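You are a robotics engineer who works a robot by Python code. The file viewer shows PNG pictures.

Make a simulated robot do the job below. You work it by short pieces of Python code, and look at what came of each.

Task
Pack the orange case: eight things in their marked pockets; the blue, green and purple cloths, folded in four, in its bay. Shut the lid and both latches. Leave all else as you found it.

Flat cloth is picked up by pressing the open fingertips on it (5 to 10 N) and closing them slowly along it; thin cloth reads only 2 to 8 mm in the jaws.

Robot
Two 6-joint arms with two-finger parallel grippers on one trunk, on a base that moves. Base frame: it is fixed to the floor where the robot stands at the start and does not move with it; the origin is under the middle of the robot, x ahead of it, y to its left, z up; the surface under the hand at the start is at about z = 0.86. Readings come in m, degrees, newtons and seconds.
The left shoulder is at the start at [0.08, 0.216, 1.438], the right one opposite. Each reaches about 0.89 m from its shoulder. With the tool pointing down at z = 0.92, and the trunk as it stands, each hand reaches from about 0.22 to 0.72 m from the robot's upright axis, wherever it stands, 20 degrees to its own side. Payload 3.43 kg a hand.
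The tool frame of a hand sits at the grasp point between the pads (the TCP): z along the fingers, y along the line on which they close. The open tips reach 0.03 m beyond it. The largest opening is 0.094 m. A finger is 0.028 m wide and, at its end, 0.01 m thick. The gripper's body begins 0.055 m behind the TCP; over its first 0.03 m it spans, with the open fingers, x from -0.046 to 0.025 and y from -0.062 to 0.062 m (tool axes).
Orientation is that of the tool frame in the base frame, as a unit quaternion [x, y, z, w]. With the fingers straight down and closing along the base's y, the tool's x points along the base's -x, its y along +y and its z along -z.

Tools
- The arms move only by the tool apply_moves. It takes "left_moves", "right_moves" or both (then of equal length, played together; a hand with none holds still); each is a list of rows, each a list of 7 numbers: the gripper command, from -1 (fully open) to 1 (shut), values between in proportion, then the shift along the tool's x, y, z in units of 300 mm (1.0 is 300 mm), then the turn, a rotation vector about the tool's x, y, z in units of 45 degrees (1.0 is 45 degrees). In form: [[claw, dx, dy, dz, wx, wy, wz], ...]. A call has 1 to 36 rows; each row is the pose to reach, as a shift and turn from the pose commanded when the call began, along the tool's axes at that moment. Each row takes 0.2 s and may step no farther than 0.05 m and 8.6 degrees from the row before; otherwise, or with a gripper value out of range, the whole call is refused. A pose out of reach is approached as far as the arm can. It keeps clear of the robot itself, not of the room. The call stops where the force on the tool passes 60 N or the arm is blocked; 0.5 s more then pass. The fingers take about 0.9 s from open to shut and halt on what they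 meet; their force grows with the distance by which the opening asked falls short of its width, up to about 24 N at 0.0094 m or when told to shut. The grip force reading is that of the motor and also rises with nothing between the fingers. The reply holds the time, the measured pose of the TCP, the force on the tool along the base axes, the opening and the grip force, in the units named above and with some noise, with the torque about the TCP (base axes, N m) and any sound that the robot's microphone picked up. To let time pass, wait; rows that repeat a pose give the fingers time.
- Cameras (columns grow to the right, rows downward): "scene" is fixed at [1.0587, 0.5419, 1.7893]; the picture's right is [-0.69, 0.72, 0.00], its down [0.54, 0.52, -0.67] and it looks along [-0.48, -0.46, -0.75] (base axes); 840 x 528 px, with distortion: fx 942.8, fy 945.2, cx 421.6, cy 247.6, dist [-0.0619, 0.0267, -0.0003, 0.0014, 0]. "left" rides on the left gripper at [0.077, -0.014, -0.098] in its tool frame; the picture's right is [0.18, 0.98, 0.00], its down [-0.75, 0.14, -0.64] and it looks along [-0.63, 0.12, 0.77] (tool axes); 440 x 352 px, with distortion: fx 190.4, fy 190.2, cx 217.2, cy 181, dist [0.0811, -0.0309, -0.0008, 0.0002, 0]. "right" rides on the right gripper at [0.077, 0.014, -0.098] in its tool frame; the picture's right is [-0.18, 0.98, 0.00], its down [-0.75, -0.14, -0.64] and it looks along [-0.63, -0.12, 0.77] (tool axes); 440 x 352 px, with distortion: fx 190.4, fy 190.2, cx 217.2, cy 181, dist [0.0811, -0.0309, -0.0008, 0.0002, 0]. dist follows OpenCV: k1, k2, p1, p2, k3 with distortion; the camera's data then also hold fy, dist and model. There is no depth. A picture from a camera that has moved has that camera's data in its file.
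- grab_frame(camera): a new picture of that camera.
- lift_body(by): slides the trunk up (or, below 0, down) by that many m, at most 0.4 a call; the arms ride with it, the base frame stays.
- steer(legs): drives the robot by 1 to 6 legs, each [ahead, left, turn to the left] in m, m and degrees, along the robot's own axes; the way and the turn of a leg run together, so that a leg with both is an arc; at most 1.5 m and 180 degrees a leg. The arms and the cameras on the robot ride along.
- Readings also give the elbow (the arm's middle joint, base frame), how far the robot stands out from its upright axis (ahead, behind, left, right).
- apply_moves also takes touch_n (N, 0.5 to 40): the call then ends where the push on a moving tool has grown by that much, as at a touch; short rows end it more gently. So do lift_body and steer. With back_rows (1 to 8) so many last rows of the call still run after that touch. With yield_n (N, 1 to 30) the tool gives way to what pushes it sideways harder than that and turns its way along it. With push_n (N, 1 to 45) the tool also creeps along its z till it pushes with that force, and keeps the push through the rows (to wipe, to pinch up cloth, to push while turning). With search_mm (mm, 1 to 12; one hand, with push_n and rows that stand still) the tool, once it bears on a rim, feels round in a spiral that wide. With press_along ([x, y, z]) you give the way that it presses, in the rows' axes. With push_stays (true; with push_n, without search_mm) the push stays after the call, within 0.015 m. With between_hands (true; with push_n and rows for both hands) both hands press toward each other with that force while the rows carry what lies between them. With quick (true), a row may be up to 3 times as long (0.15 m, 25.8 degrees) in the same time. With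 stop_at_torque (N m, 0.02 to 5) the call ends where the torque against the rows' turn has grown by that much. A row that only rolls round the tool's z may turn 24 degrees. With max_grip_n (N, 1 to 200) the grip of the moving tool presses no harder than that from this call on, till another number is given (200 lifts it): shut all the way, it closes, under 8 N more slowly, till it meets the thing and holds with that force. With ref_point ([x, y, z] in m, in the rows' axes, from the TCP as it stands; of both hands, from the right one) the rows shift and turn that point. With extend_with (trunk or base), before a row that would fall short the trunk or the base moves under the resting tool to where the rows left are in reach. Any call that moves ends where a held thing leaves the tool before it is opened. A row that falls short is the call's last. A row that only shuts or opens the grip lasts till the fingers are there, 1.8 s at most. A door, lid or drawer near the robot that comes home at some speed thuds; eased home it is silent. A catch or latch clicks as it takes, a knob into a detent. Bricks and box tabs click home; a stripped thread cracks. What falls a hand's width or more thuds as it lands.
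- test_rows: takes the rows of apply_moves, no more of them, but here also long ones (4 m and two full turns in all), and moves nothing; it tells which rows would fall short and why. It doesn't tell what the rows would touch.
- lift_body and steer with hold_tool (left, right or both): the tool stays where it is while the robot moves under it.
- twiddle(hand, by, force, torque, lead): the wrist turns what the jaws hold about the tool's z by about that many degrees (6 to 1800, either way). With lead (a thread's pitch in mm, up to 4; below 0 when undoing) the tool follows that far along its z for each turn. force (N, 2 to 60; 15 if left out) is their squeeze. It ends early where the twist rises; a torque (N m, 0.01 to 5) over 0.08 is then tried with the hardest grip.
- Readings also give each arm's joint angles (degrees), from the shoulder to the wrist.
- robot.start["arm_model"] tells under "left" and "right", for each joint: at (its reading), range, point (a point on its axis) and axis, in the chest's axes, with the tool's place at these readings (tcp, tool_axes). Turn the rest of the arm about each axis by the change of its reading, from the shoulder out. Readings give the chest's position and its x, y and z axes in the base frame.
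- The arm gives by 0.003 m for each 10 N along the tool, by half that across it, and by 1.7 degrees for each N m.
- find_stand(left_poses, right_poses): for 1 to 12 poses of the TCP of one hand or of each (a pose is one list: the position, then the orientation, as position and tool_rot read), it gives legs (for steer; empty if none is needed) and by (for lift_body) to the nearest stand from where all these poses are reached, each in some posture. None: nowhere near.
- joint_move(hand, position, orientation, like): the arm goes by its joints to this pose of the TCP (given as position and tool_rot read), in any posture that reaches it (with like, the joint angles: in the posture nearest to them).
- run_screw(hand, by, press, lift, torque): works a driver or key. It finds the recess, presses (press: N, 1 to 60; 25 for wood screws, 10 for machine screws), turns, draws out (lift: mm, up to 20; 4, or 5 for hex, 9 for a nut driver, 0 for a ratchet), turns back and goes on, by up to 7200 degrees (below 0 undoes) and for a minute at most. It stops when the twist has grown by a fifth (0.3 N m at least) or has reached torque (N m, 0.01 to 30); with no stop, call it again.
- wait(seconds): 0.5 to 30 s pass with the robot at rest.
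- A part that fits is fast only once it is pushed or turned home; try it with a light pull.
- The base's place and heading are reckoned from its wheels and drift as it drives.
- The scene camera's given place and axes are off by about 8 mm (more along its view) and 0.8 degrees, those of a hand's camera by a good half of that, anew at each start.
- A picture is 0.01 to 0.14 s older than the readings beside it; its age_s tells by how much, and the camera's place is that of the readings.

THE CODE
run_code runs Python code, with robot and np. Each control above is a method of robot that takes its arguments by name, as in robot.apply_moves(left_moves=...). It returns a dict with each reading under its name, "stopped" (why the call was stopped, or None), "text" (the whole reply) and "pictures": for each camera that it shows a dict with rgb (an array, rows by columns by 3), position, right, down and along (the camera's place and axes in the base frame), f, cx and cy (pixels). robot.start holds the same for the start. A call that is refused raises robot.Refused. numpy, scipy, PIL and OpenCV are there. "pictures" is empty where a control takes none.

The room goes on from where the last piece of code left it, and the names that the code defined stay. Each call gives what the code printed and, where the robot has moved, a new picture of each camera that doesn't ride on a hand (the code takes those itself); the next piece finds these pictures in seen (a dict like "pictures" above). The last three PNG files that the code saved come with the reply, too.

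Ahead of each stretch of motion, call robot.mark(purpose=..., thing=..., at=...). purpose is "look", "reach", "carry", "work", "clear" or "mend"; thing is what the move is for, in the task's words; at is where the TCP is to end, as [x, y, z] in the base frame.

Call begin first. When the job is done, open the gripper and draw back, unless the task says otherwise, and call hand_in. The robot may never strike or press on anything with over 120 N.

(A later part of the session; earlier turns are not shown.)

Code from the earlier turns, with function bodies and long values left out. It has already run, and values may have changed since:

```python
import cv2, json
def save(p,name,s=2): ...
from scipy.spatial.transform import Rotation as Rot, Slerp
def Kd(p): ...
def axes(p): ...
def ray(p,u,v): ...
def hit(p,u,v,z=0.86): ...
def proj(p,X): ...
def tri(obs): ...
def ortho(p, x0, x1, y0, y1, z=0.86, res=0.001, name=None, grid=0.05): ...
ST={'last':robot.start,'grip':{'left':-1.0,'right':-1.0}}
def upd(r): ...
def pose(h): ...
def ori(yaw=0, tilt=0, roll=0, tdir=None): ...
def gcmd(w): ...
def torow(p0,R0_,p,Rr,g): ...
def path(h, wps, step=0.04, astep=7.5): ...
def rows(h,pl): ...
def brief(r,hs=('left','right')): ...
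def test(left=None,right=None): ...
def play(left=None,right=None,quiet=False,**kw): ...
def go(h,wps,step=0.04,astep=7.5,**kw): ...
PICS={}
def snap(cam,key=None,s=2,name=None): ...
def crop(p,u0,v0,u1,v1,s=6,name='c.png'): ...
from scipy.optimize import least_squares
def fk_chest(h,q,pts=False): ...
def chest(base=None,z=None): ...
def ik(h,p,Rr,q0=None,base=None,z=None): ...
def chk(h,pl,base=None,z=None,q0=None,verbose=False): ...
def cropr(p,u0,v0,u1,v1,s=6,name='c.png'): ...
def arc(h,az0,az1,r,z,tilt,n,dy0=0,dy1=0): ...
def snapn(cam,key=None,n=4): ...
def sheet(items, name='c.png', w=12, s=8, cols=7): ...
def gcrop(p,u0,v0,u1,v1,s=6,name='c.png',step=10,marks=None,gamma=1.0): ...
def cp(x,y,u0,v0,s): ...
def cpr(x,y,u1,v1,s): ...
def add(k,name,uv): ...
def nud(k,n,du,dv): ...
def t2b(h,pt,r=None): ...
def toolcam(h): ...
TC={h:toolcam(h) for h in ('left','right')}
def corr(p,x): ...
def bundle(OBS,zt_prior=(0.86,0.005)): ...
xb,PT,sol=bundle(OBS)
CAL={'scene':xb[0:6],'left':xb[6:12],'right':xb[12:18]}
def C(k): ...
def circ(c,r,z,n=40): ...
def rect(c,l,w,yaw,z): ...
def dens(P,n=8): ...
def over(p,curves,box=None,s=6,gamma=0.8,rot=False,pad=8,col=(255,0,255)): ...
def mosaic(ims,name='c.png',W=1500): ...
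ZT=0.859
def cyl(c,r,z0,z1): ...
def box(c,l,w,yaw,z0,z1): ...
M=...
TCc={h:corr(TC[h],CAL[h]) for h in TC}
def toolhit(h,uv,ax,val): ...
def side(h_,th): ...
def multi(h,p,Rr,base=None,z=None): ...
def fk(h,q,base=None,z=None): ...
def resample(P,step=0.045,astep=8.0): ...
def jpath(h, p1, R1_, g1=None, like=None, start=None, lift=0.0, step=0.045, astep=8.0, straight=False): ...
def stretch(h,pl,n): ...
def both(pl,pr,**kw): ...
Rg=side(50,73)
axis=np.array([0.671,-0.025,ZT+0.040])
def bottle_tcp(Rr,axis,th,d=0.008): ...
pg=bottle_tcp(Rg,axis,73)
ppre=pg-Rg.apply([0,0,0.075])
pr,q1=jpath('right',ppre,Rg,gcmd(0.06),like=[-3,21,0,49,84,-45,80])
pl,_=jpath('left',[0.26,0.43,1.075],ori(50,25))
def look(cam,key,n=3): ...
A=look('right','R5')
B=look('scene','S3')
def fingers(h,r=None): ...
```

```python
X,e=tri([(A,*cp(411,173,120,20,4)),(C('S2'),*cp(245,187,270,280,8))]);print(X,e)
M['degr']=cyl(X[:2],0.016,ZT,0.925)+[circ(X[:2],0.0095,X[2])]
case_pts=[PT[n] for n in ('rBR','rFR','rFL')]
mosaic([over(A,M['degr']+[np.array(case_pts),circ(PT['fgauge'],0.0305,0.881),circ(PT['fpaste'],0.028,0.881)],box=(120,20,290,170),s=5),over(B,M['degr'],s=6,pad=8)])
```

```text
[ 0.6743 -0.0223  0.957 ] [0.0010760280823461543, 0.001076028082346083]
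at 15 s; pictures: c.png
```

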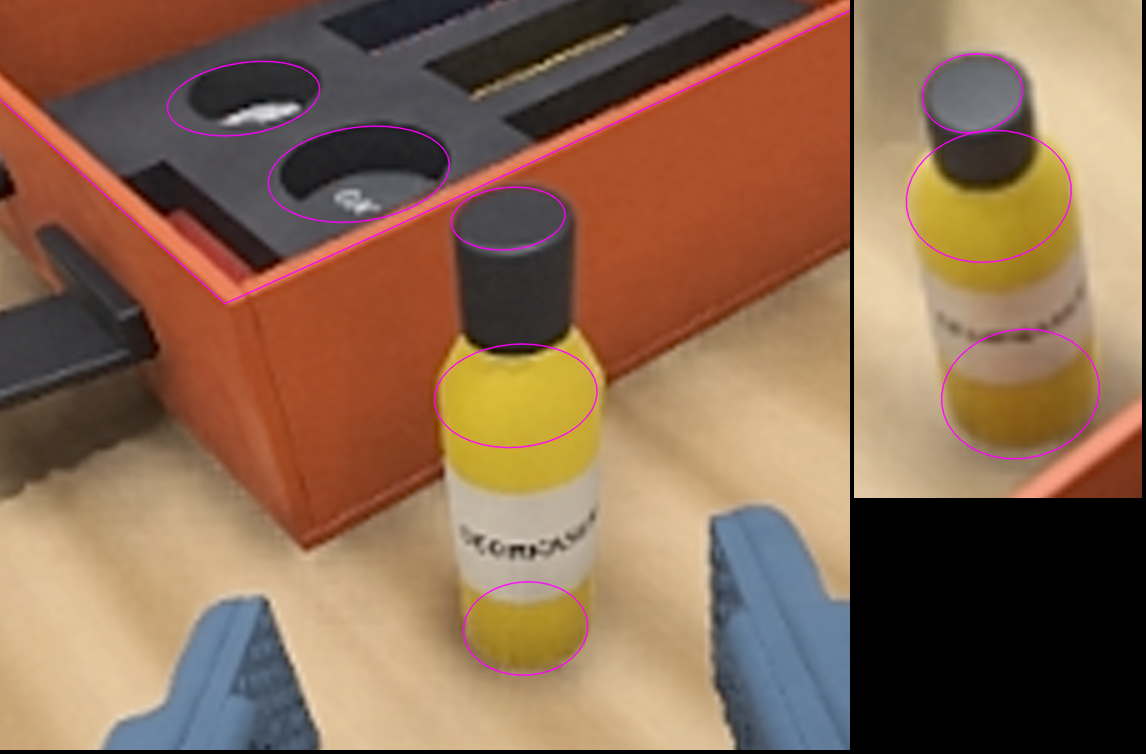

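```python
axis=np.array([0.6745,-0.0228,ZT+0.042]); pg=bottle_tcp(Rg,axis,73,0.009)
robot.mark(purpose='reach',thing='degreaser',at=list(map(float,pg)))
r=go('right',[(pg-Rg.apply([0,0,0.05]),Rg,gcmd(0.055)),(pg,Rg,None,3)],step=0.025,quiet=True)
r=go('right',[(pg,Rg,1.0)])
def intool(h,X): p,Rr=pose(h); return Rr.inv().apply(np.array(X)-p)
HELD=dict(bot=intool('right',[0.6745,-0.0228,ZT]),top=intool('right',[0.6745,-0.0228,0.957])); print(HELD)
A=look('right','R6');B=look('scene','S4')
mosaic([over(A,M['degr']+fingers('right'),box=(140,0,320,230),s=3),over(B,M['degr']+fingers('right'),s=5,pad=15)])
```

```text
t=17.6 stopped=None
 right p=[0.6593, -0.0406, 0.9106] q=[0.728, 0.341, 0.54, -0.25] F=[-1.9, -3.7, -5.3] open=0.0308 gf=23.9 j=[-3.1, 21.8, 0.0, 48.0, 86.2, -44.4, 77.8]
  >right joints allow a turn about the tool's z of: [90.0, -250.0]
{'bot': array([-0.0425, -0.    ,  0.0375]), 'top': array([0.0512, 0.0004, 0.0088])}
at 18 s; pictures: scene, c.png
```

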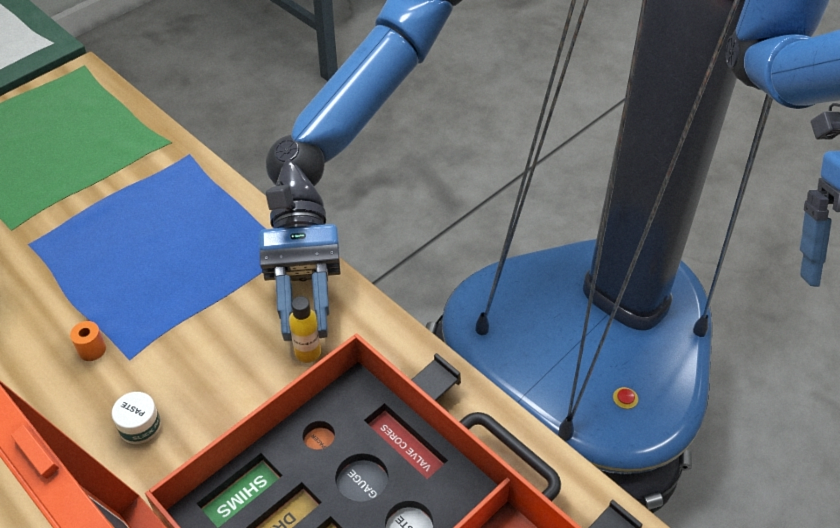

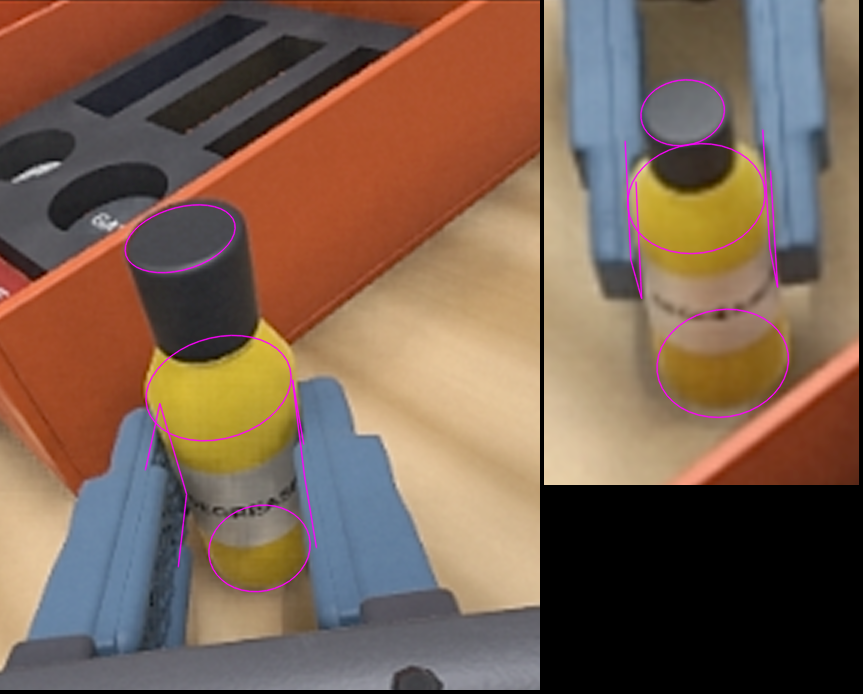

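```python
p0,R0_=pose('right')
up=path('right',[(p0+[-0.005,-0.005,0.07],None,None)],step=0.035)
q0=ik('right',up[-1][0],up[-1][1])[0]
pr,q1=jpath('right',[0.46,0.14,1.03],ori(-2,17),start=(*up[-1],q0),like=[-45,15,0,90,-14,-90,49])
pr=up+pr; chk('right',pr); test(right=pr)
t=robot.test_rows(right_moves=rows('right',pr))
if 'every row' in t['text']:
    robot.mark(purpose='carry',thing='degreaser',at=[0.845,0.179,0.92])
    play(right=pr)
    print(ST['last']['stands out'])
    A=look('right','R7');mosaic([over(A,[t2b('right',[HELD['bot'],HELD['top']])]+fingers('right'),box=(0,0,440,260),s=2)])
```

```text
right rows 22 max err 0.0000 at 21 qmin [ -48.   16.    0.   57.  -13. -104.   46.] qmax [ -3.  23.   0.  92.  80. -45. 100.]
every row is in reach
t=22.6 stopped=None
 right p=[0.4608, 0.1405, 1.0307] q=[0.018, 0.989, -0.003, 0.145] F=[-1.8, -0.8, -3.0] open=0.0308 gf=24.2 j=[-48.1, 23.7, 0.0, 92.2, -13.2, -104.7, 45.5]
  >right joints allow a turn about the tool's z of: [120.0, -210.0]
[0.49, 0.33, 0.49, 0.31]
at 23 s; pictures: scene, c.png
```

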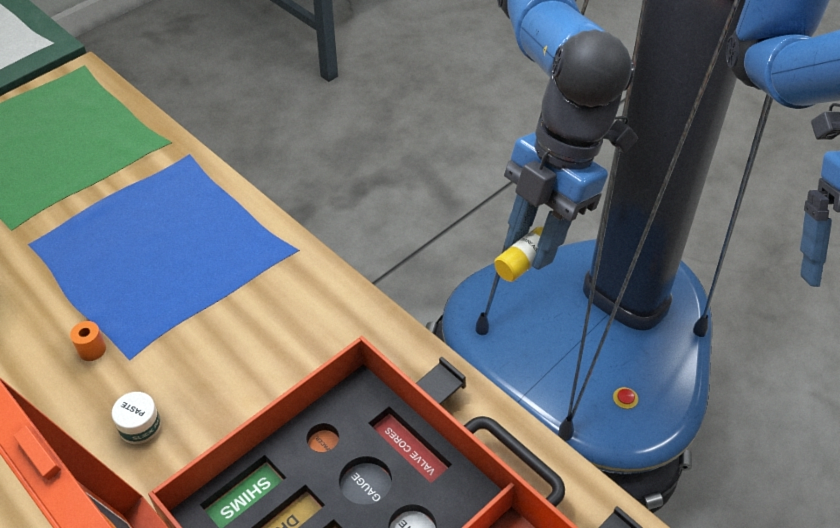

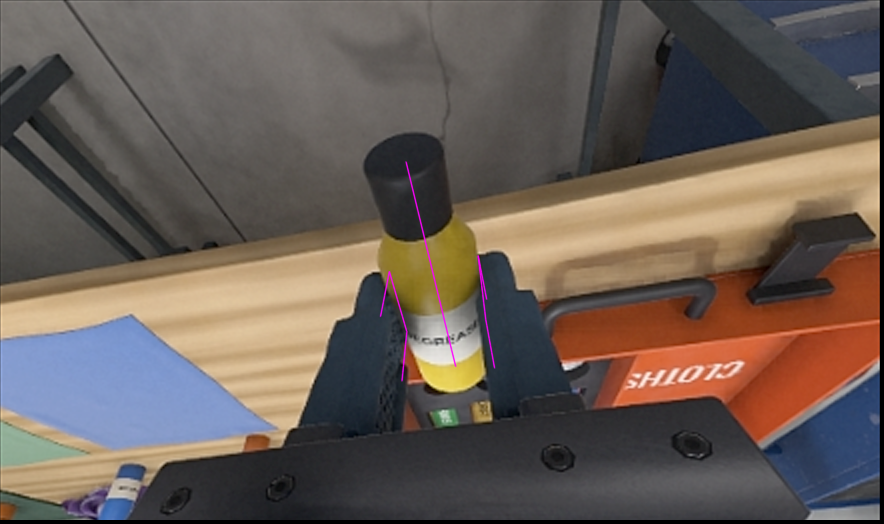

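```python
B=look('scene','S5')
for p,Rr,g in pr[:12]: print(np.round(p,3),'bottom',np.round(p+Rr.apply(HELD['bot']),3),'top',np.round(p+Rr.apply(HELD['top']),3))
o0=ortho(C('S2'),0.62,0.94,0.0,0.32,z=0.881,res=0.0005);o1=ortho(B,0.62,0.94,0.0,0.32,z=0.881,res=0.0005)
mosaic([o0,o1])
g0=cv2.cvtColor(o0,cv2.COLOR_RGB2GRAY).astype(np.float32);g1=cv2.cvtColor(o1,cv2.COLOR_RGB2GRAY).astype(np.float32)
for nm,(r0,r1,c0,c1) in dict(shims=(80,290,440,550),valve=(455,560,210,450),gauge=(300,450,250,530)).items():
    m=cv2.matchTemplate(g1,g0[r0:r1,c0:c1],cv2.TM_CCOEFF_NORMED); _,v,_,l=cv2.minMaxLoc(m); print(nm,v,'dx',-(l[1]-r0)*0.0005,'dy',-(l[0]-c0)*0.0005)
```

```text
[ 0.658 -0.042  0.934] bottom [ 0.673 -0.024  0.882] top [ 0.673 -0.024  0.98 ]
[ 0.656 -0.044  0.957] bottom [ 0.671 -0.026  0.906] top [ 0.671 -0.026  1.004]
[ 0.654 -0.046  0.981] bottom [ 0.67  -0.028  0.929] top [ 0.67  -0.028  1.027]
[ 0.645 -0.024  0.981] bottom [ 0.661 -0.009  0.928] top [ 0.657 -0.001  1.026]
[ 0.635 -0.004  0.98 ] bottom [0.652 0.008 0.927] top [0.643 0.023 1.023]
[0.625 0.015 0.979] bottom [0.643 0.024 0.926] top [0.628 0.046 1.02 ]
[0.614 0.032 0.978] bottom [0.634 0.038 0.925] top [0.612 0.067 1.016]
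[0.603 0.047 0.976] bottom [0.625 0.051 0.924] top [0.596 0.085 1.011]
[0.592 0.061 0.975] bottom [0.616 0.063 0.923] top [0.58  0.101 1.006]
[0.581 0.074 0.973] bottom [0.607 0.074 0.923] top [0.564 0.115 1.   ]
[0.57  0.085 0.972] bottom [0.599 0.083 0.923] top [0.548 0.126 0.995]
[0.559 0.095 0.971] bottom [0.59  0.092 0.924] top [0.532 0.136 0.989]
shims 0.9835222959518433 dx -0.0015 dy 0.004
valve 0.9802085161209106 dx 0.0 dy 0.006500000000000001
gauge 0.9801301956176758 dx -0.0005 dy 0.0055
at 23 s; pictures: c.png
```

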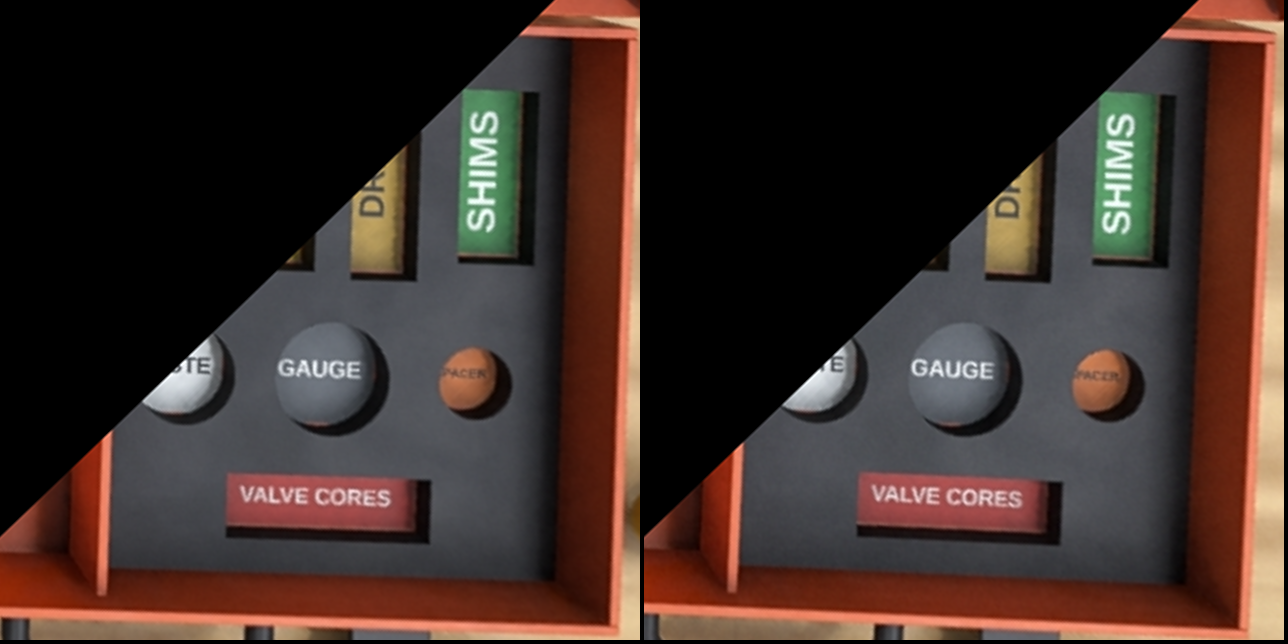

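```python
def boxpts(x0,x1,y0,y1,z0,z1,n=3):
    return np.array([[x,y,z] for x in np.linspace(x0,x1,n) for y in np.linspace(y0,y1,n) for z in np.linspace(z0,z1,n)])
def handpts(h,g,w=None):
    o=(1-g)/2*0.047
    if w is not None: o=max(o,w/2)
    P={}
    P['fing']=np.vstack([boxpts(-.014,.014,s*o,s*(o+.0095),0.003,0.03) for s in (1,-1)]+[boxpts(-.014,.014,s*o,s*(o+.0145),-0.055,0.002,4) for s in (1,-1)])
    P['body']=np.vstack([boxpts(-.025,.025,-.064,.064,-0.085,-0.055,5),boxpts(-.046,-.02,-.02,.02,-0.1,-0.055),boxpts(-.03,.035,-.056,.056,-0.115,-0.085,4)])
    cy=-0.014 if h=='left' else 0.014
    P['cam']=boxpts(0.06,0.103,cy-.02,cy+.02,-0.13,-0.085)
    a=np.linspace(0,2*np.pi,12,endpoint=False)
    P['wrist']=np.vstack([np.c_[r*np.cos(a),r*np.sin(a),np.full(12,z)] for r,z in ((.04,-.125),(.042,-.16),(.05,-.2),(.04,-.24))])
    return P
def sd_box(P,c,Rb,half):
    d=np.abs(Rb.inv().apply(P-c))-half; return np.linalg.norm(np.maximum(d,0),axis=1)+np.minimum(d.max(1),0)
# case frame: origin at the front right outer corner, x to the back, y to the left
CASE=dict(o=np.array([0.6455,0.0389+0.0075]),yaw=-2.6)
def c2w(P):
    P=np.array(P,float); return Rot.from_euler('z',CASE['yaw'],degrees=True).apply(P)+[*CASE['o'],0]
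def w2c(P): return Rot.from_euler('z',-CASE['yaw'],degrees=True).apply(np.array(P,float)-[*CASE['o'],0])
CD,CW,ZF,ZR=0.286,0.437,0.881,0.929
LIDANG=[102.]
EXTRA={}
def obstacles():
    Rz=Rot.from_euler('z',CASE['yaw'],degrees=True); O={}
    def B_(n,x0,x1,y0,y1,z0,z1): O[n]=(c2w([(x0+x1)/2,(y0+y1)/2,(z0+z1)/2]),Rz,np.array([x1-x0,y1-y0,z1-z0])/2)
    B_('front',0,.005,0,CW,ZT,ZR);B_('back',CD-.005,CD,0,CW,ZT,ZR);B_('rightw',0,CD,0,.005,ZT,ZR);B_('leftw',0,CD,CW-.005,CW,ZT,ZR)
    B_('divider',0,CD,.234,.239,ZT,0.92);B_('foam',0,CD,0,.236,ZT,ZF);B_('latches',-.055,0,.06,.38,ZT,0.90)
    Rl=Rz*Rot.from_euler('y',LIDANG[0],degrees=True)
    O['lid']=(c2w([CD+.005,CW/2,ZR])+Rl.apply([-CD/2-.008,0,.018]),Rl,np.array([CD/2+.005,CW/2,.018]))
    O['table']=(np.array([0.84,-0.7,ZT-.02]),Rot.from_euler('z',-1.8,degrees=True),np.array([.31,1.22,.02]))
    O['wall']=(np.array([1.255,0,1]),Rot.from_euler('z',-1.8,degrees=True),np.array([.1,3,1]))
    O['chest']=(np.array([0.88,0.95,0.5]),Rot.identity(),np.array([.26,.39,.52]))
    O.update(EXTRA); return O
def ex(n,c,l,w,yaw,z0,z1): EXTRA[n]=(np.array([c[0],c[1],(z0+z1)/2]),Rot.from_euler('z',yaw,degrees=True),np.array([l,w,z1-z0])/2)
ex('paste',(0.8766,-0.0854),.05,.05,0,ZT,.895);ex('spacer',(0.8555,-0.2178),.034,.034,0,ZT,.895);ex('gauge',(1.04,-0.248),.055,.055,0,ZT,.895)
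ex('oil',(0.89,-0.467),.035,.035,0,ZT,.972);ex('shims',(0.94,-0.372),.083,.035,34,ZT,.891);ex('valve',(1.097,0.046),.098,.028,88,ZT,.888);ex('purple',(1.02,-0.62),.15,.2,0,ZT,.9)
def clear(h,pl,held=None,w=None,lim=0.03,skip=(),arm=True,start=None):
    O=obstacles(); best={}; prev=start or (*pose(h),ST['grip'][h]); q=None
    for i,x in enumerate(pl):
        if arm: q,e=ik(h,x[0],x[1],q)
        for t in (0.33,0.67,1):
            p=prev[0]+(x[0]-prev[0])*t;Rr=prev[1]*Rot.from_rotvec((prev[1].inv()*x[1]).as_rotvec()*t)
            G={k:p+Rr.apply(v) for k,v in handpts(h,x[2],w).items()}
            if held is not None: G['held']=p+Rr.apply(held)
            if arm and t==1:
                c,A_=chest(); J=fk_chest(h,q,True)[2]; G['fore']=np.linspace(c+A_@J[3],c+A_@J[5],10)
            for k,v in G.items():
                for n,o in O.items():
                    if n in skip: continue
                    d=sd_box(v,*o).min()-(0.055 if k=='fore' else 0)
                    if d<lim and d<best.get((k,n),(9,))[0]: best[(k,n)]=(d,i)
        prev=x
        if arm and e>1e-3: print('row',i,'IK short',round(e,4),np.round(q))
    print('clearance mm:',', '.join('%s-%s %.0f@%d'%(k,n,1000*d,i) for (k,n),(d,i) in sorted(best.items(),key=lambda a:a[1][0])) or 'all > %d'%(lim*1000),'| rows',len(pl))
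    return best
robot.mark(purpose='carry',thing='degreaser',at=[0.82,0.17,1.03])
r=upd(robot.steer(legs=[[0.36,0.03,0]])); brief(r); print(r['robot x, y, heading'],r['chest position'])
A=look('right','R8');Bl=look('left','L2');B=look('scene','S6')
mosaic([over(A,[t2b('right',[HELD['bot'],HELD['top']])]+fingers('right'),box=(0,0,440,240),s=3)],'c1.png')
mosaic([over(Bl,fingers('left'),box=(0,0,440,260),s=2),over(B,fingers('right'),s=4,pad=30)],'c2.png')
```

```text
t=26.3 stopped=None
 left p=[0.6567, 0.4616, 1.0815] q=[-0.381, 0.897, 0.089, 0.204] F=[-0.7, -0.1, -0.4] open=0.094 gf=0.1 j=[45.7, -13.7, 0.0, 146.5, -0.5, -107.2, 0.2]
 right p=[0.8302, 0.1718, 1.0311] q=[0.02, 0.989, -0.002, 0.146] F=[0.2, -0.4, -2.1] open=0.0308 gf=24.0 j=[-48.0, 23.6, 0.0, 92.4, -13.2, -104.7, 45.6]
[0.3676, 0.0349, -0.4] [0.3691, 0.0327, 1.4382]
at 26 s; pictures: scene, c1.png, c2.png
```

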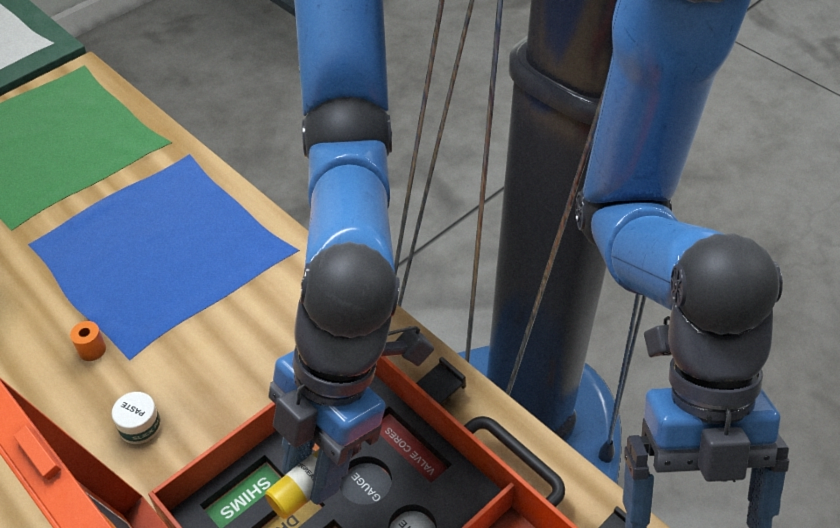

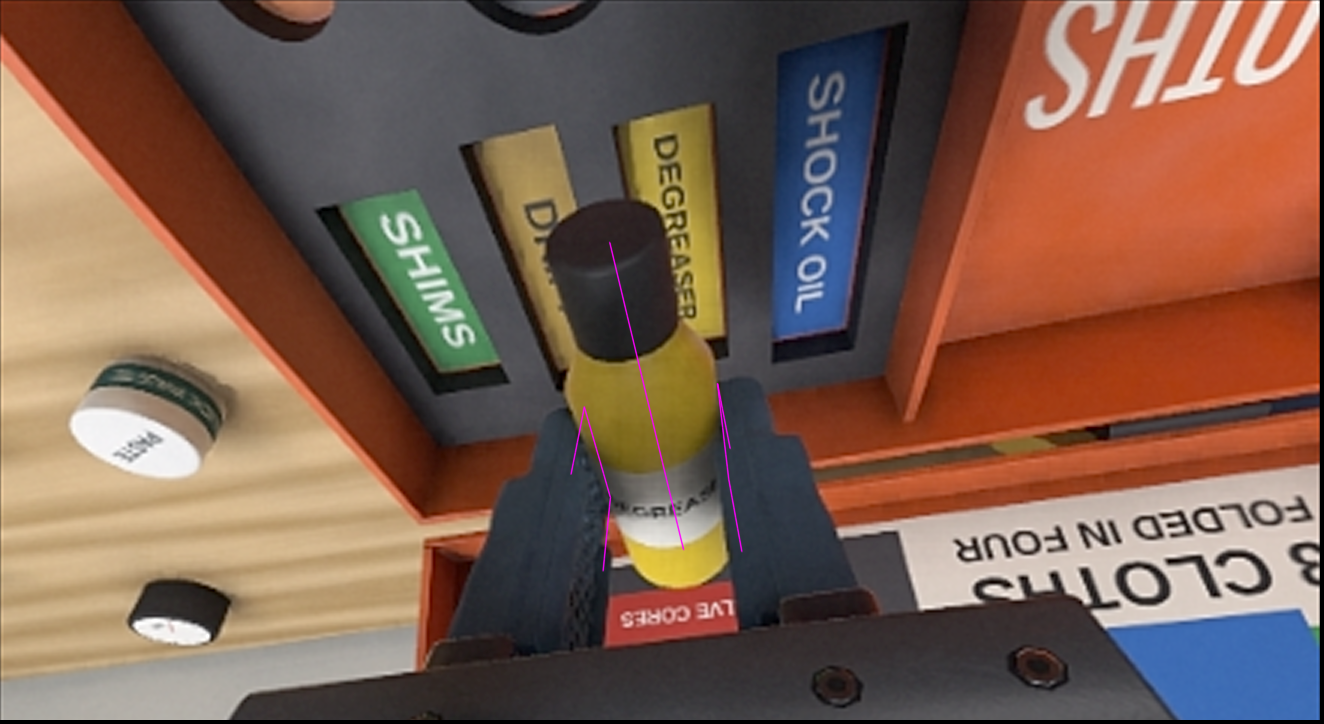

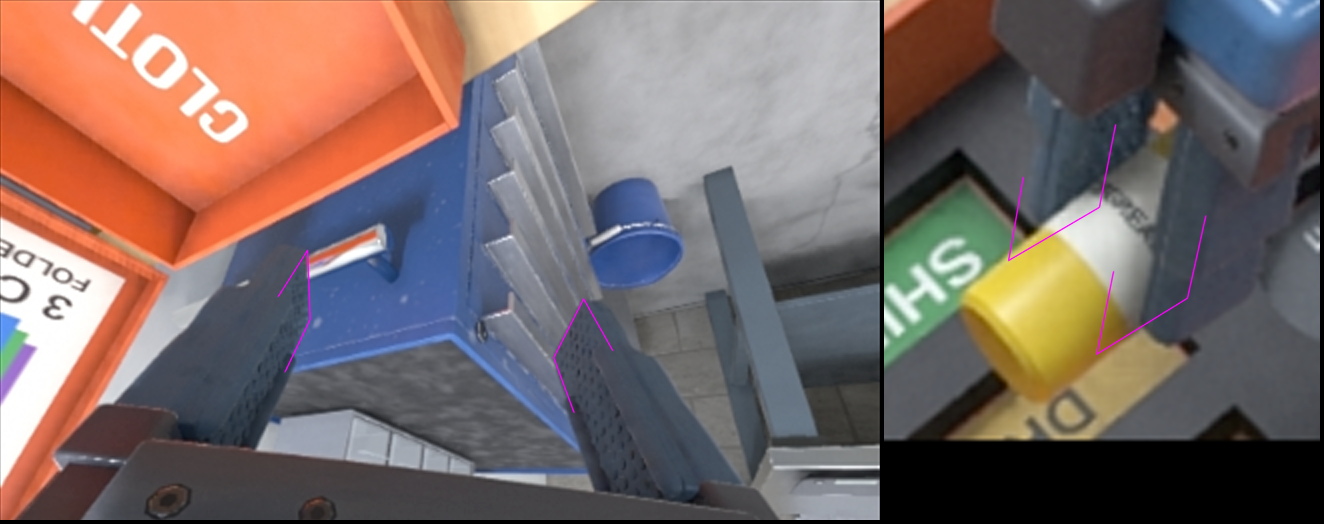

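```python
R8c=dict(fsNR=(314,209),fsNL=(417,190),fsFR=(437,394),fsFL=(510,383),fdNR=(459,146),fdNL=(556,123),fgNR=(612,124),fgNL=(715,102),fgFL=(729,357),foNR=(778,54),foNL=(908,22),foFR=(772,362),foFL=(853,350),fBR=(440,447))
for n,xy in R8c.items():
    X=hit(A,*cp(*xy,0,0,3),ZF); print(n,X[:2],'old',PT[n][:2],'d',(X-PT[n])[:2])
print('rim',hit(A,*cp(420,522,0,0,3),ZR),PT['rBR'],'paste',hit(A,*cp(136,441,0,0,3),0.894))
for z in (0.859,0.875,0.89): print('brass',hit(A,*cp(992,448,0,0,3),z),hit(A,*cp(1095,435,0,0,3),z))
o=ortho(A,0.76,0.96,0.02,0.32,z=ZF,res=0.00025,name='c1.png',grid=0.02)
gcrop(A,265,125,440,170,8,'c2.png',gamma=0.6)
```

```text
fsNR [0.8167 0.0573] old [0.8077 0.0538] d [0.009  0.0035]
fsNL [0.8189 0.0957] old [0.8088 0.091 ] d [0.0101 0.0047]
fsFR [0.9031 0.0542] old [0.8943 0.051 ] d [0.0088 0.0032]
fsFL [0.9054 0.0908] old [0.8945 0.0885] d [0.0109 0.0023]
fdNR [0.8099 0.1165] old [0.7995 0.1126] d [0.0104 0.004 ]
fdNL [0.811  0.1502] old [0.8005 0.1449] d [0.0105 0.0053]
fgNR [0.8155 0.1679] old [0.8045 0.1637] d [0.0109 0.0042]
fgNL [0.8177 0.2018] old [0.8046 0.1989] d [0.0131 0.0029]
fgFL [0.9176 0.1963] old [0.9032 0.1936] d [0.0144 0.0027]
foNR [0.8104 0.2221] old [0.7995 0.2179] d [0.011  0.0041]
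foNL [0.8124 0.2601] old [0.799  0.2564] d [0.0134 0.0037]
foFR [0.9261 0.2161] old [0.9126 0.2145] d [0.0134 0.0016]
foFL [0.9296 0.2537] old [0.9137 0.2519] d [0.0159 0.0018]
fBR [0.9367 0.0365] old [0.9197 0.0347] d [0.0171 0.0018]
rim [0.9387 0.0323 0.929 ] [0.9314 0.0291 0.9283] paste [ 0.8857 -0.0863  0.894 ]
brass [1.0526 0.3523 0.859 ] [1.0584 0.4118 0.859 ]
brass [1.0317 0.3416 0.875 ] [1.0371 0.3972 0.875 ]
brass [1.0121 0.3315 0.89  ] [1.0171 0.3835 0.89  ]
at 26 s; pictures: c1.png, c2.png
```

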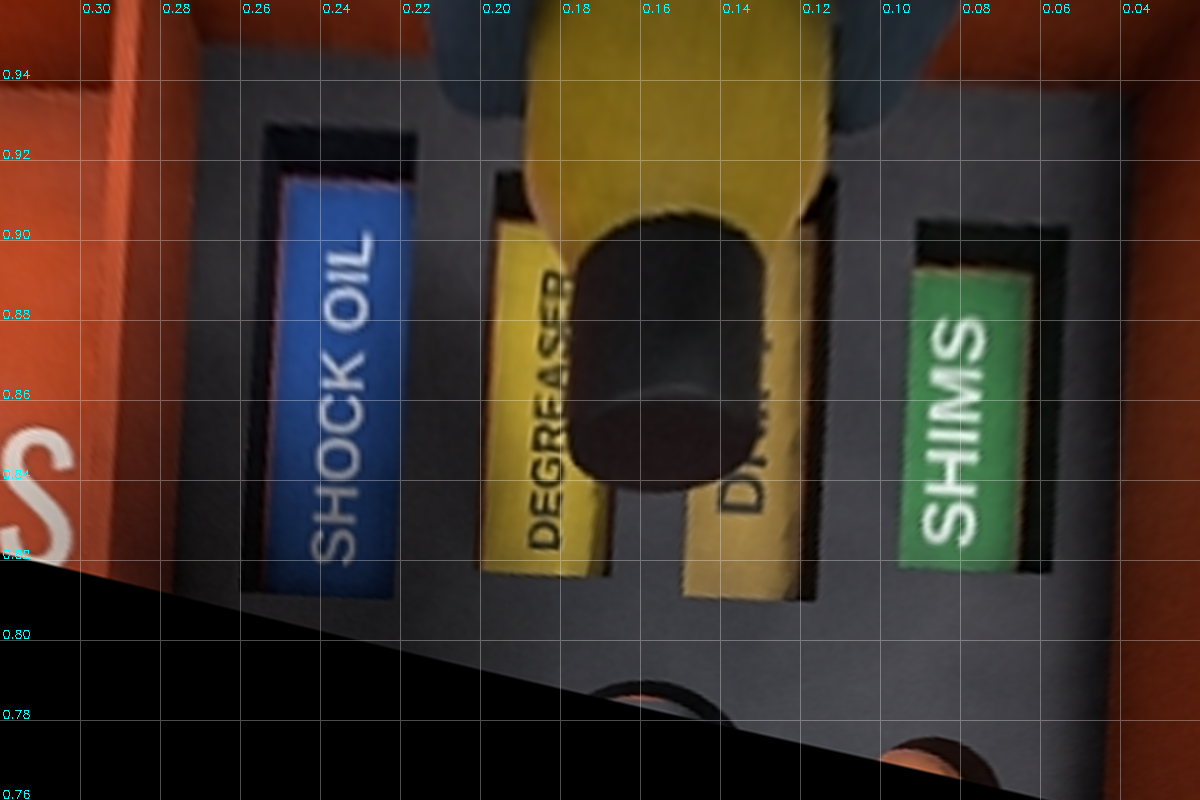

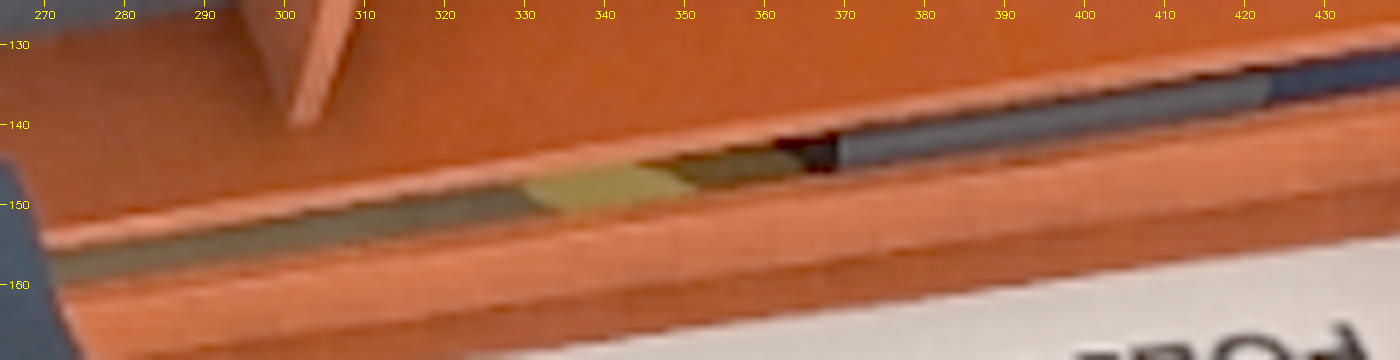

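```python
from scipy.ndimage import map_coordinates, gaussian_filter
# pockets in the case frame: rect (cx,cy,lx,ly) or circle (cx,cy,d)
CASE=dict(o=np.array([0.6455,0.0389]),yaw=-1.95)
def mid(*n): return w2c(np.mean([PT[k] for k in n],0))[:2]
PK=dict(shims=[*mid('fsNR','fsNL','fsFR','fsFL'),.086,.038],drift=[*mid('fdNR','fdNL','fdFR','fdFL'),.108,.033],degr=[*mid('fgNR','fgNL','fgFR','fgFL'),.1003,.034],oil=[*mid('foNR','foNL','foFR','foFL'),.116,.038],
  valve=[*mid('fvNR','fvNL','fvFR','fvFL'),.032,.102],spacer=[*mid('fspacer'),.037],gauge=[*mid('fgauge'),.057],paste=[*mid('fpaste'),.052])
def pk_pts(v,n=10):
    if len(v)==3:
        a=np.linspace(0,2*np.pi,4*n,endpoint=False); N=np.c_[np.cos(a),np.sin(a)]; return np.array(v[:2])+N*v[2]/2,N
    t=np.linspace(-.42,.42,n);P=[];N=[]
    for s in (1,-1):
        P+=[np.c_[np.full(n,s*v[2]/2),t*v[3]],np.c_[t*v[2],np.full(n,s*v[3]/2)]];N+=[np.tile([s,0],(n,1)),np.tile([0,s],(n,1))]
    return np.vstack(P)+v[:2],np.vstack(N)
def place2(P,pose_,z):
    c,s=np.cos(np.radians(pose_[2])),np.sin(np.radians(pose_[2])); return np.c_[pose_[0]+c*P[:,0]-s*P[:,1],pose_[1]+s*P[:,0]+c*P[:,1],np.full(len(P),z)]
def edges(p,X,X2,rad,mask=None,thr=3):
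    # edge points near the projections of X, searched toward X2
    u=proj(p,X);n=proj(p,X2)-u;n/=np.linalg.norm(n,axis=1)[:,None]
    im=gaussian_filter(p['rgb'].astype(float),(0.5,0.5,0));H,W=im.shape[:2]; s=np.arange(-rad,rad+.01,.125)
    S=u[:,None]+n[:,None]*s[None,:,None]
    pr_=np.stack([map_coordinates(im[...,c],[S[...,1],S[...,0]],order=3,mode='nearest') for c in range(3)],-1)
    g=np.linalg.norm(np.gradient(pr_,.125,axis=1),axis=2)
    E=[];ok=[]
    for i in range(len(u)):
        pk=[j for j in range(1,len(s)-1) if g[i,j]>=g[i,j-1] and g[i,j]>g[i,j+1] and g[i,j]>thr]
        inside=(rad+2<u[i,0]<W-rad-2)and(rad+2<u[i,1]<H-rad-2) and (mask is None or not mask[int(u[i,1]),int(u[i,0])])
        if pk and inside:
            j=max(pk,key=lambda j:min(g[i,j],14)*np.exp(-(s[j]/rad)**2)); E.append(S[i,j]);ok.append(True)
        else: E.append(u[i]);ok.append(False)
    return np.array(E),n,np.array(ok)
def handmask(p,h,r,held=None,grow=5):
    m=np.zeros(p['rgb'].shape[:2],np.uint8); o=r[h+'_opening']/2
    parts=[boxpts(-.014,.014,s*o,s*(o+.015),-0.055,0.03,2) for s in (1,-1)]+([held] if held is not None else [])
    if p['f']>500: parts+=[boxpts(-.05,.04,-.065,.065,-.25,-.055,2),boxpts(.03,.105,-.04,.04,-.14,-.08,2)]
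    for P in parts: cv2.fillConvexPoly(m,cv2.convexHull(np.clip(proj(p,t2b(h,P,r)),-3000,3000).astype(np.int32)),1)
    if p['f']<500: cv2.fillPoly(m,[np.array([[0,240],[440,185],[440,352],[0,352]] if h=='right' else [[0,205],[440,258],[440,352],[0,352]])],1)
    return cv2.dilate(m,np.ones((2*grow+1,2*grow+1)))>0
def fitcase(views,poses,geom=False,fitz=False,names=None,rads=(4,2.5,1.5)):
    # views: (pic, pose index, mask)
    global ZF
    names=names or list(PK); poses=np.array(poses,float); G={n:np.array(PK[n],float) for n in names}; z=ZF
    for it,rad in enumerate(rads):
        D=[]
        for p,k,mask in views:
            for n in names:
                P,N=pk_pts(G[n]); E,nn,ok=edges(p,place2(P,poses[k],z),place2(P+N*.001,poses[k],z),rad,mask)
                if ok.sum()>2: D.append((p,k,n,E[ok],nn[ok],ok))
        fg=geom and it>0
        def un(x):
            ps=x[:poses.size].reshape(-1,3);i=poses.size; g=dict(G)
            if fg:
                for n in names: g[n]=x[i:i+len(G[n])];i+=len(G[n])
            return ps,g,(x[-1] if fitz else z)
        x0=np.r_[poses.ravel(),np.concatenate([G[n] for n in names]) if fg else [],[z] if fitz else []]
        def f(x):
            ps,g,zz=un(x)
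            res=[((proj(p,place2(pk_pts(g[n])[0][ok],ps[k],zz))-E)*nn).sum(1) for p,k,n,E,nn,ok in D]
            if fg: res+=[(g[n]-np.array(PK[n]))/0.005 for n in names]
            return np.concatenate(res)
        s=least_squares(f,x0,loss='cauchy',f_scale=0.5,x_scale='jac'); poses,G,z=un(s.x)
    print('fit: n',len(s.fun),'median px %.2f'%np.median(np.abs(s.fun)),'poses',poses,'z %.4f'%z)
    return poses,G,z
def pk_curves(names=None,z=None):
    out=[]
    for n in names or PK:
        v=PK[n]; out.append(c2w(circ(v[:2],v[2]/2,z or ZF) if len(v)==3 else rect(v[:2],v[2],v[3],0,z or ZF)))
    return out
def cylpts(a,b,r,n=12):
    a,b=np.array(a,float),np.array(b,float);d=(b-a)/np.linalg.norm(b-a);u=np.cross(d,[0.01,1,0.02]);u/=np.linalg.norm(u);v=np.cross(d,u);t=np.linspace(0,2*np.pi,n,endpoint=False)
    return np.vstack([a+(b-a)*k+r*(np.outer(np.cos(t),u)+np.outer(np.sin(t),v)) for k in (0,.5,1)])
heldpts=cylpts(HELD['bot'],HELD['top'],0.0158)
m8=handmask(A,'right',ST['last'],heldpts)
poses,G,z=fitcase([(C('S2'),0,None),(C('L1'),0,None),(A,1,m8)],[[0.6455,0.0389,-1.95],[0.6545,0.0455,-2.8]],geom=True,rads=(4,3,2,1.5))
for n in G: print(n,G[n],np.array(PK[n]))
PK={n:list(G[n]) for n in G}; CASE=dict(o=poses[0][:2],yaw=poses[0][2]); i1=over(C('S2'),pk_curves(),box=(180,390,460,528),s=4)
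CASE=dict(o=poses[1][:2],yaw=poses[1][2]); i2=over(A,pk_curves(),box=(50,0,330,140),s=4); mosaic([i1,i2],W=1200)
```

```text
fit: n 642 median px 0.13 poses [[ 0.6459  0.0386 -1.9231]
 [ 0.6549  0.0458 -3.0184]] z 0.8810
shims [0.2042 0.0392 0.0869 0.0383] [0.2046 0.0392 0.086  0.038 ]
drift [0.2034 0.095  0.1054 0.0333] [0.2045 0.0946 0.108  0.033 ]
degr [0.2035 0.147  0.0987 0.0346] [0.2034 0.1472 0.1003 0.034 ]
oil [0.2041 0.203  0.1168 0.0384] [0.2039 0.2033 0.116  0.038 ]
valve [0.0361 0.1188 0.0321 0.102 ] [0.0364 0.119  0.032  0.102 ]
spacer [0.1007 0.0472 0.0359] [0.1007 0.0471 0.037 ]
gauge [0.1007 0.1188 0.0568] [0.1007 0.1186 0.057 ]
paste [0.1007 0.1928 0.0503] [0.0985 0.1927 0.052 ]
at 26 s; pictures: c.png
```

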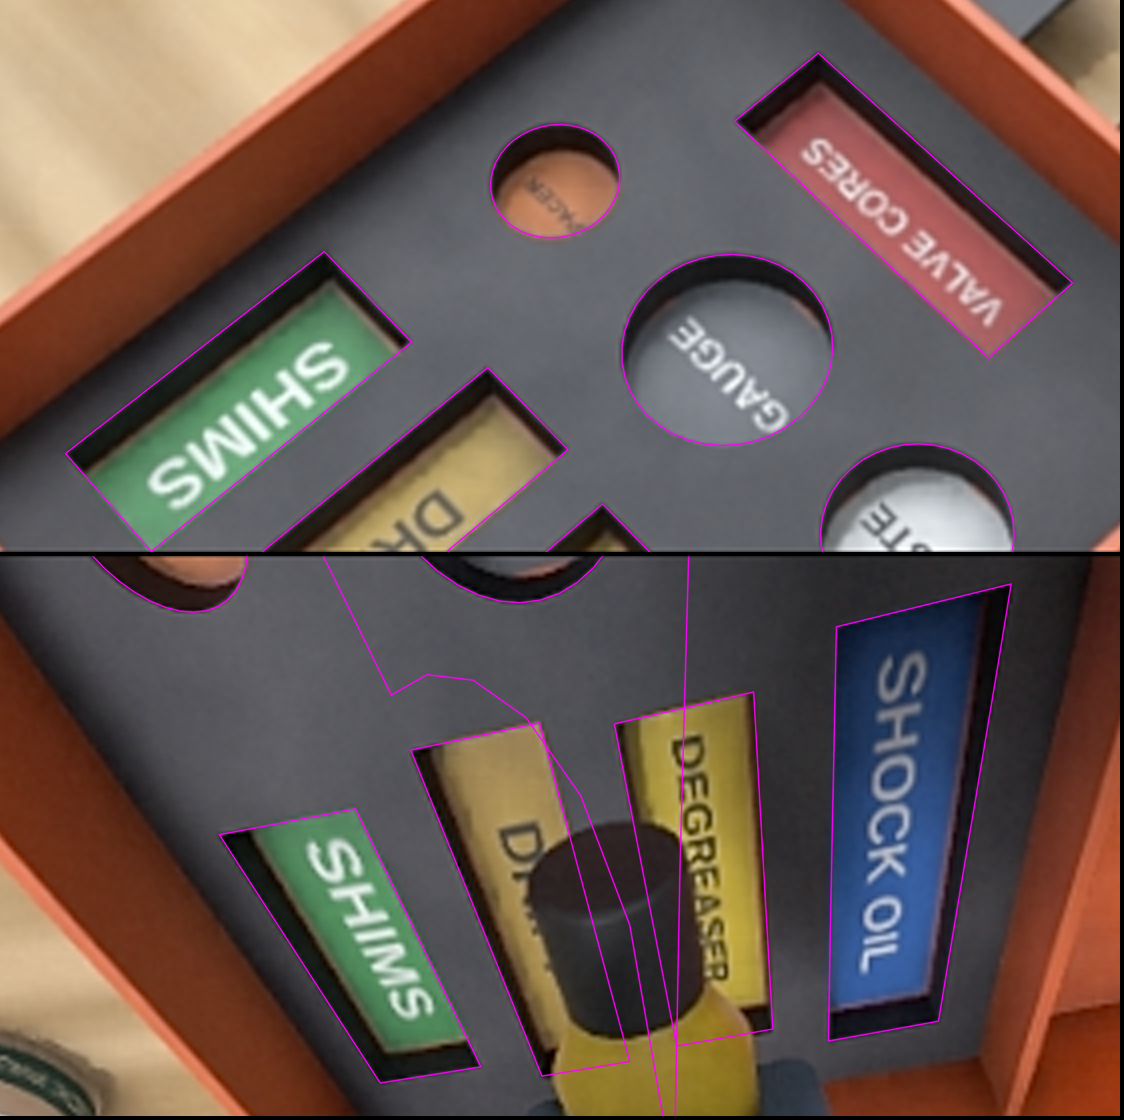

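```python
PK['degr']=[0.204,0.147,0.0997,0.0346]; PK['drift']=[0.204,0.095,0.1066,0.0333]
def mkbottle(L_):
    d=HELD['top']-HELD['bot'];d/=np.linalg.norm(d); return HELD['bot']+d*L_/2,d
cen,dirb=mkbottle(0.0968)
def bottle_pose(name,h):
    th=np.degrees(np.arctan2(-dirb[2],dirb[0])); Rr=ori(CASE['yaw'],th)
    return c2w([*PK[name][:2],h])-Rr.apply(cen),Rr
p,Rr=bottle_pose('degr',ZF+0.0158+0.012); print(p,Rr.apply(dirb))
pl=path('right',[(p+[0,0,0.04],Rr),(p,Rr)],step=0.03); clear('right',pl,heldpts,0.031)
robot.mark(purpose='carry',thing='degreaser',at=list(map(float,p-[0,0,0.018])))
play(right=pl); r9=ST['last']
A9=look('right','R9');B=look('scene','S7')
m9=handmask(A9,'right',r9,heldpts)
ps,_,z=fitcase([(A9,0,m9)],[[*CASE['o'],CASE['yaw']]],names=['shims','oil','drift','degr'])
ps,_,z=fitcase([(A9,0,m9),(A,0,m8)],[[*CASE['o'],CASE['yaw']]],fitz=True,names=['shims','oil','drift','degr'])
psw,_,_=fitcase([(C('S5'),0,None)],[[0.646,0.0455,-2.6]])
def setworld(psw):
    global WT
    Rw=Rot.from_euler('z',CASE['yaw']-psw[2],degrees=True); WT=(Rw,np.array([*CASE['o'],0])-Rw.apply([*psw[:2],0]))
def Wp(p):
    q=dict(p); q['position']=WT[0].apply(p['position'])+WT[1]
    for k in ('right','down','along'): q[k]=WT[0].apply(np.array(p[k]))
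    return q
setworld(psw[0]); print(WT[0].as_euler('xyz',degrees=True),WT[1])
def ring(c,d,r): return cylpts(c,c+d*1e-5,r,24)[list(range(24))+[0]]
def bcurves(L_,rb,rc): return [t2b('right',ring(HELD['bot']+dirb*0.002,dirb,rb)),t2b('right',ring(HELD['bot']+dirb*L_,dirb,rc))]
mosaic([over(A9,pk_curves(['shims','oil','drift','degr'])+bcurves(0.0968,.0158,.0098),box=(0,0,440,230),s=2),over(Wp(B),pk_curves(['degr','drift'])+fingers('right')+bcurves(0.0968,.0158,.0098),box=(230,420,380,528),s=4)])
```

```text
[0.8631 0.1819 0.9322] [-0.9984  0.0569 -0.    ]
clearance mm: held-foam 12@4, fing-foam 18@4, held-back 29@3 | rows 5
t=28.3 stopped=None
 right p=[0.864, 0.182, 0.9319] q=[0.024, 0.989, -0.003, 0.145] F=[-1.4, -3.1, -2.2] open=0.0308 gf=23.9 j=[-46.1, 25.9, 0.0, 70.8, -12.5, -85.5, 48.5]
  >right joints allow a turn about the tool's z of: [120.0, -220.0]
fit: n 102 median px 0.26 poses [[ 0.6553  0.0455 -3.0076]] z 0.8810
fit: n 208 median px 0.24 poses [[ 0.655   0.0457 -2.999 ]] z 0.8818
fit: n 199 median px 0.12 poses [[ 0.6443  0.0454 -2.6388]] z 0.8810
[ 0.      0.     -0.3797] [0.0103 0.0047 0.    ]
at 28 s; pictures: scene, c.png
```

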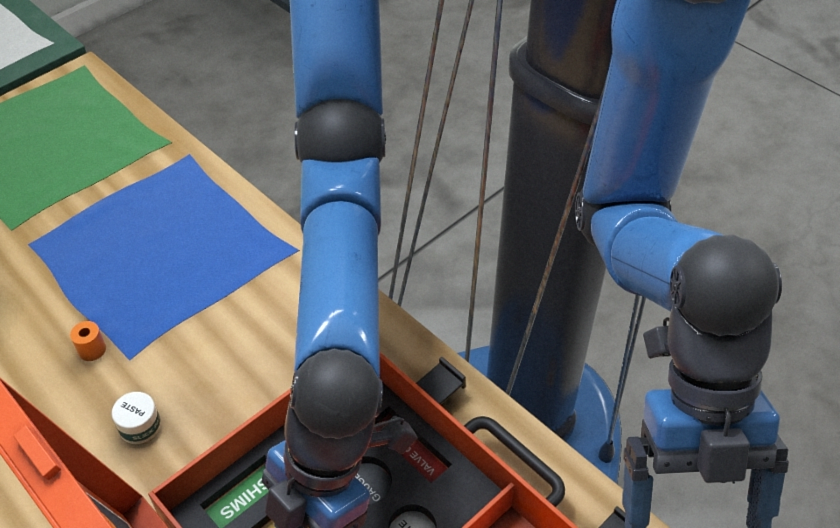

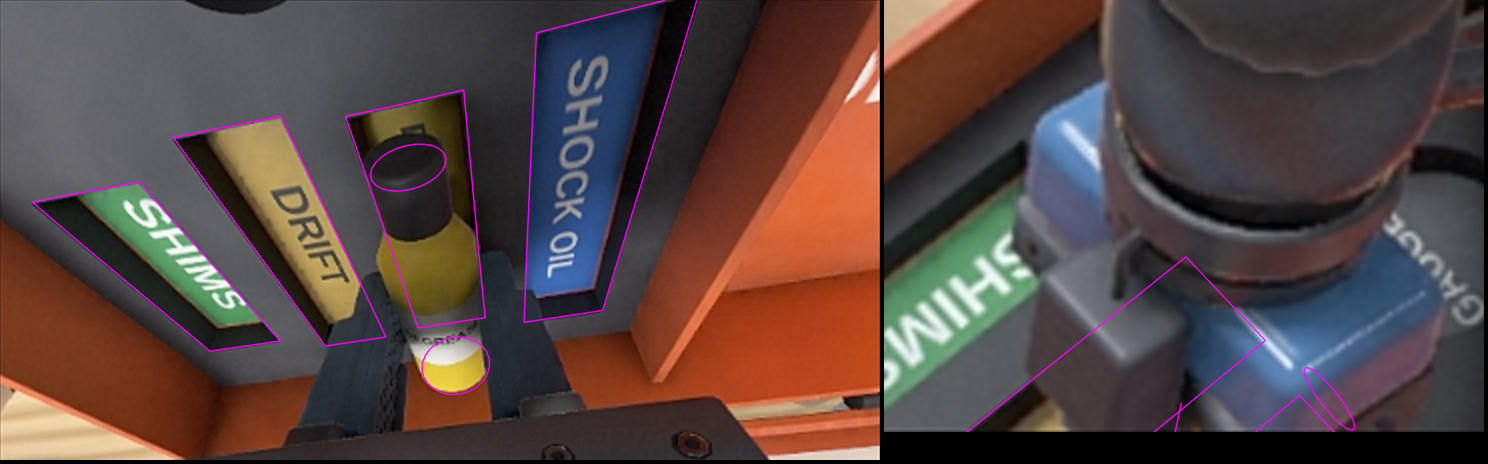

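```python
def picpose(k,h='right'):
    p=PICS[k]; Rr=Rot.from_matrix(axes(p)@axes(TC[h]).T); return {h+'_position':np.array(p['position'])-Rr.apply(TC[h]['position']),h+'_tool_rot':Rr.as_quat(),h+'_opening':0.0308}
def bc(r,L_=0.0968): return [t2b('right',ring(HELD['bot']+dirb*0.002,dirb,.0158),r),t2b('right',ring(HELD['bot'],dirb,.0138),r),t2b('right',ring(HELD['bot']+dirb*L_,dirb,.0098),r)]
r7=picpose('R7');r8=picpose('R8')
mosaic([over(C('S5'),bc(r7)+fingers('right',r7),s=8),over(Wp(C('S6')),bc(r8)+fingers('right',r8),s=7),over(A9,bc(r9)[2:],s=8)])
```

```text
at 28 s; pictures: c.png
```

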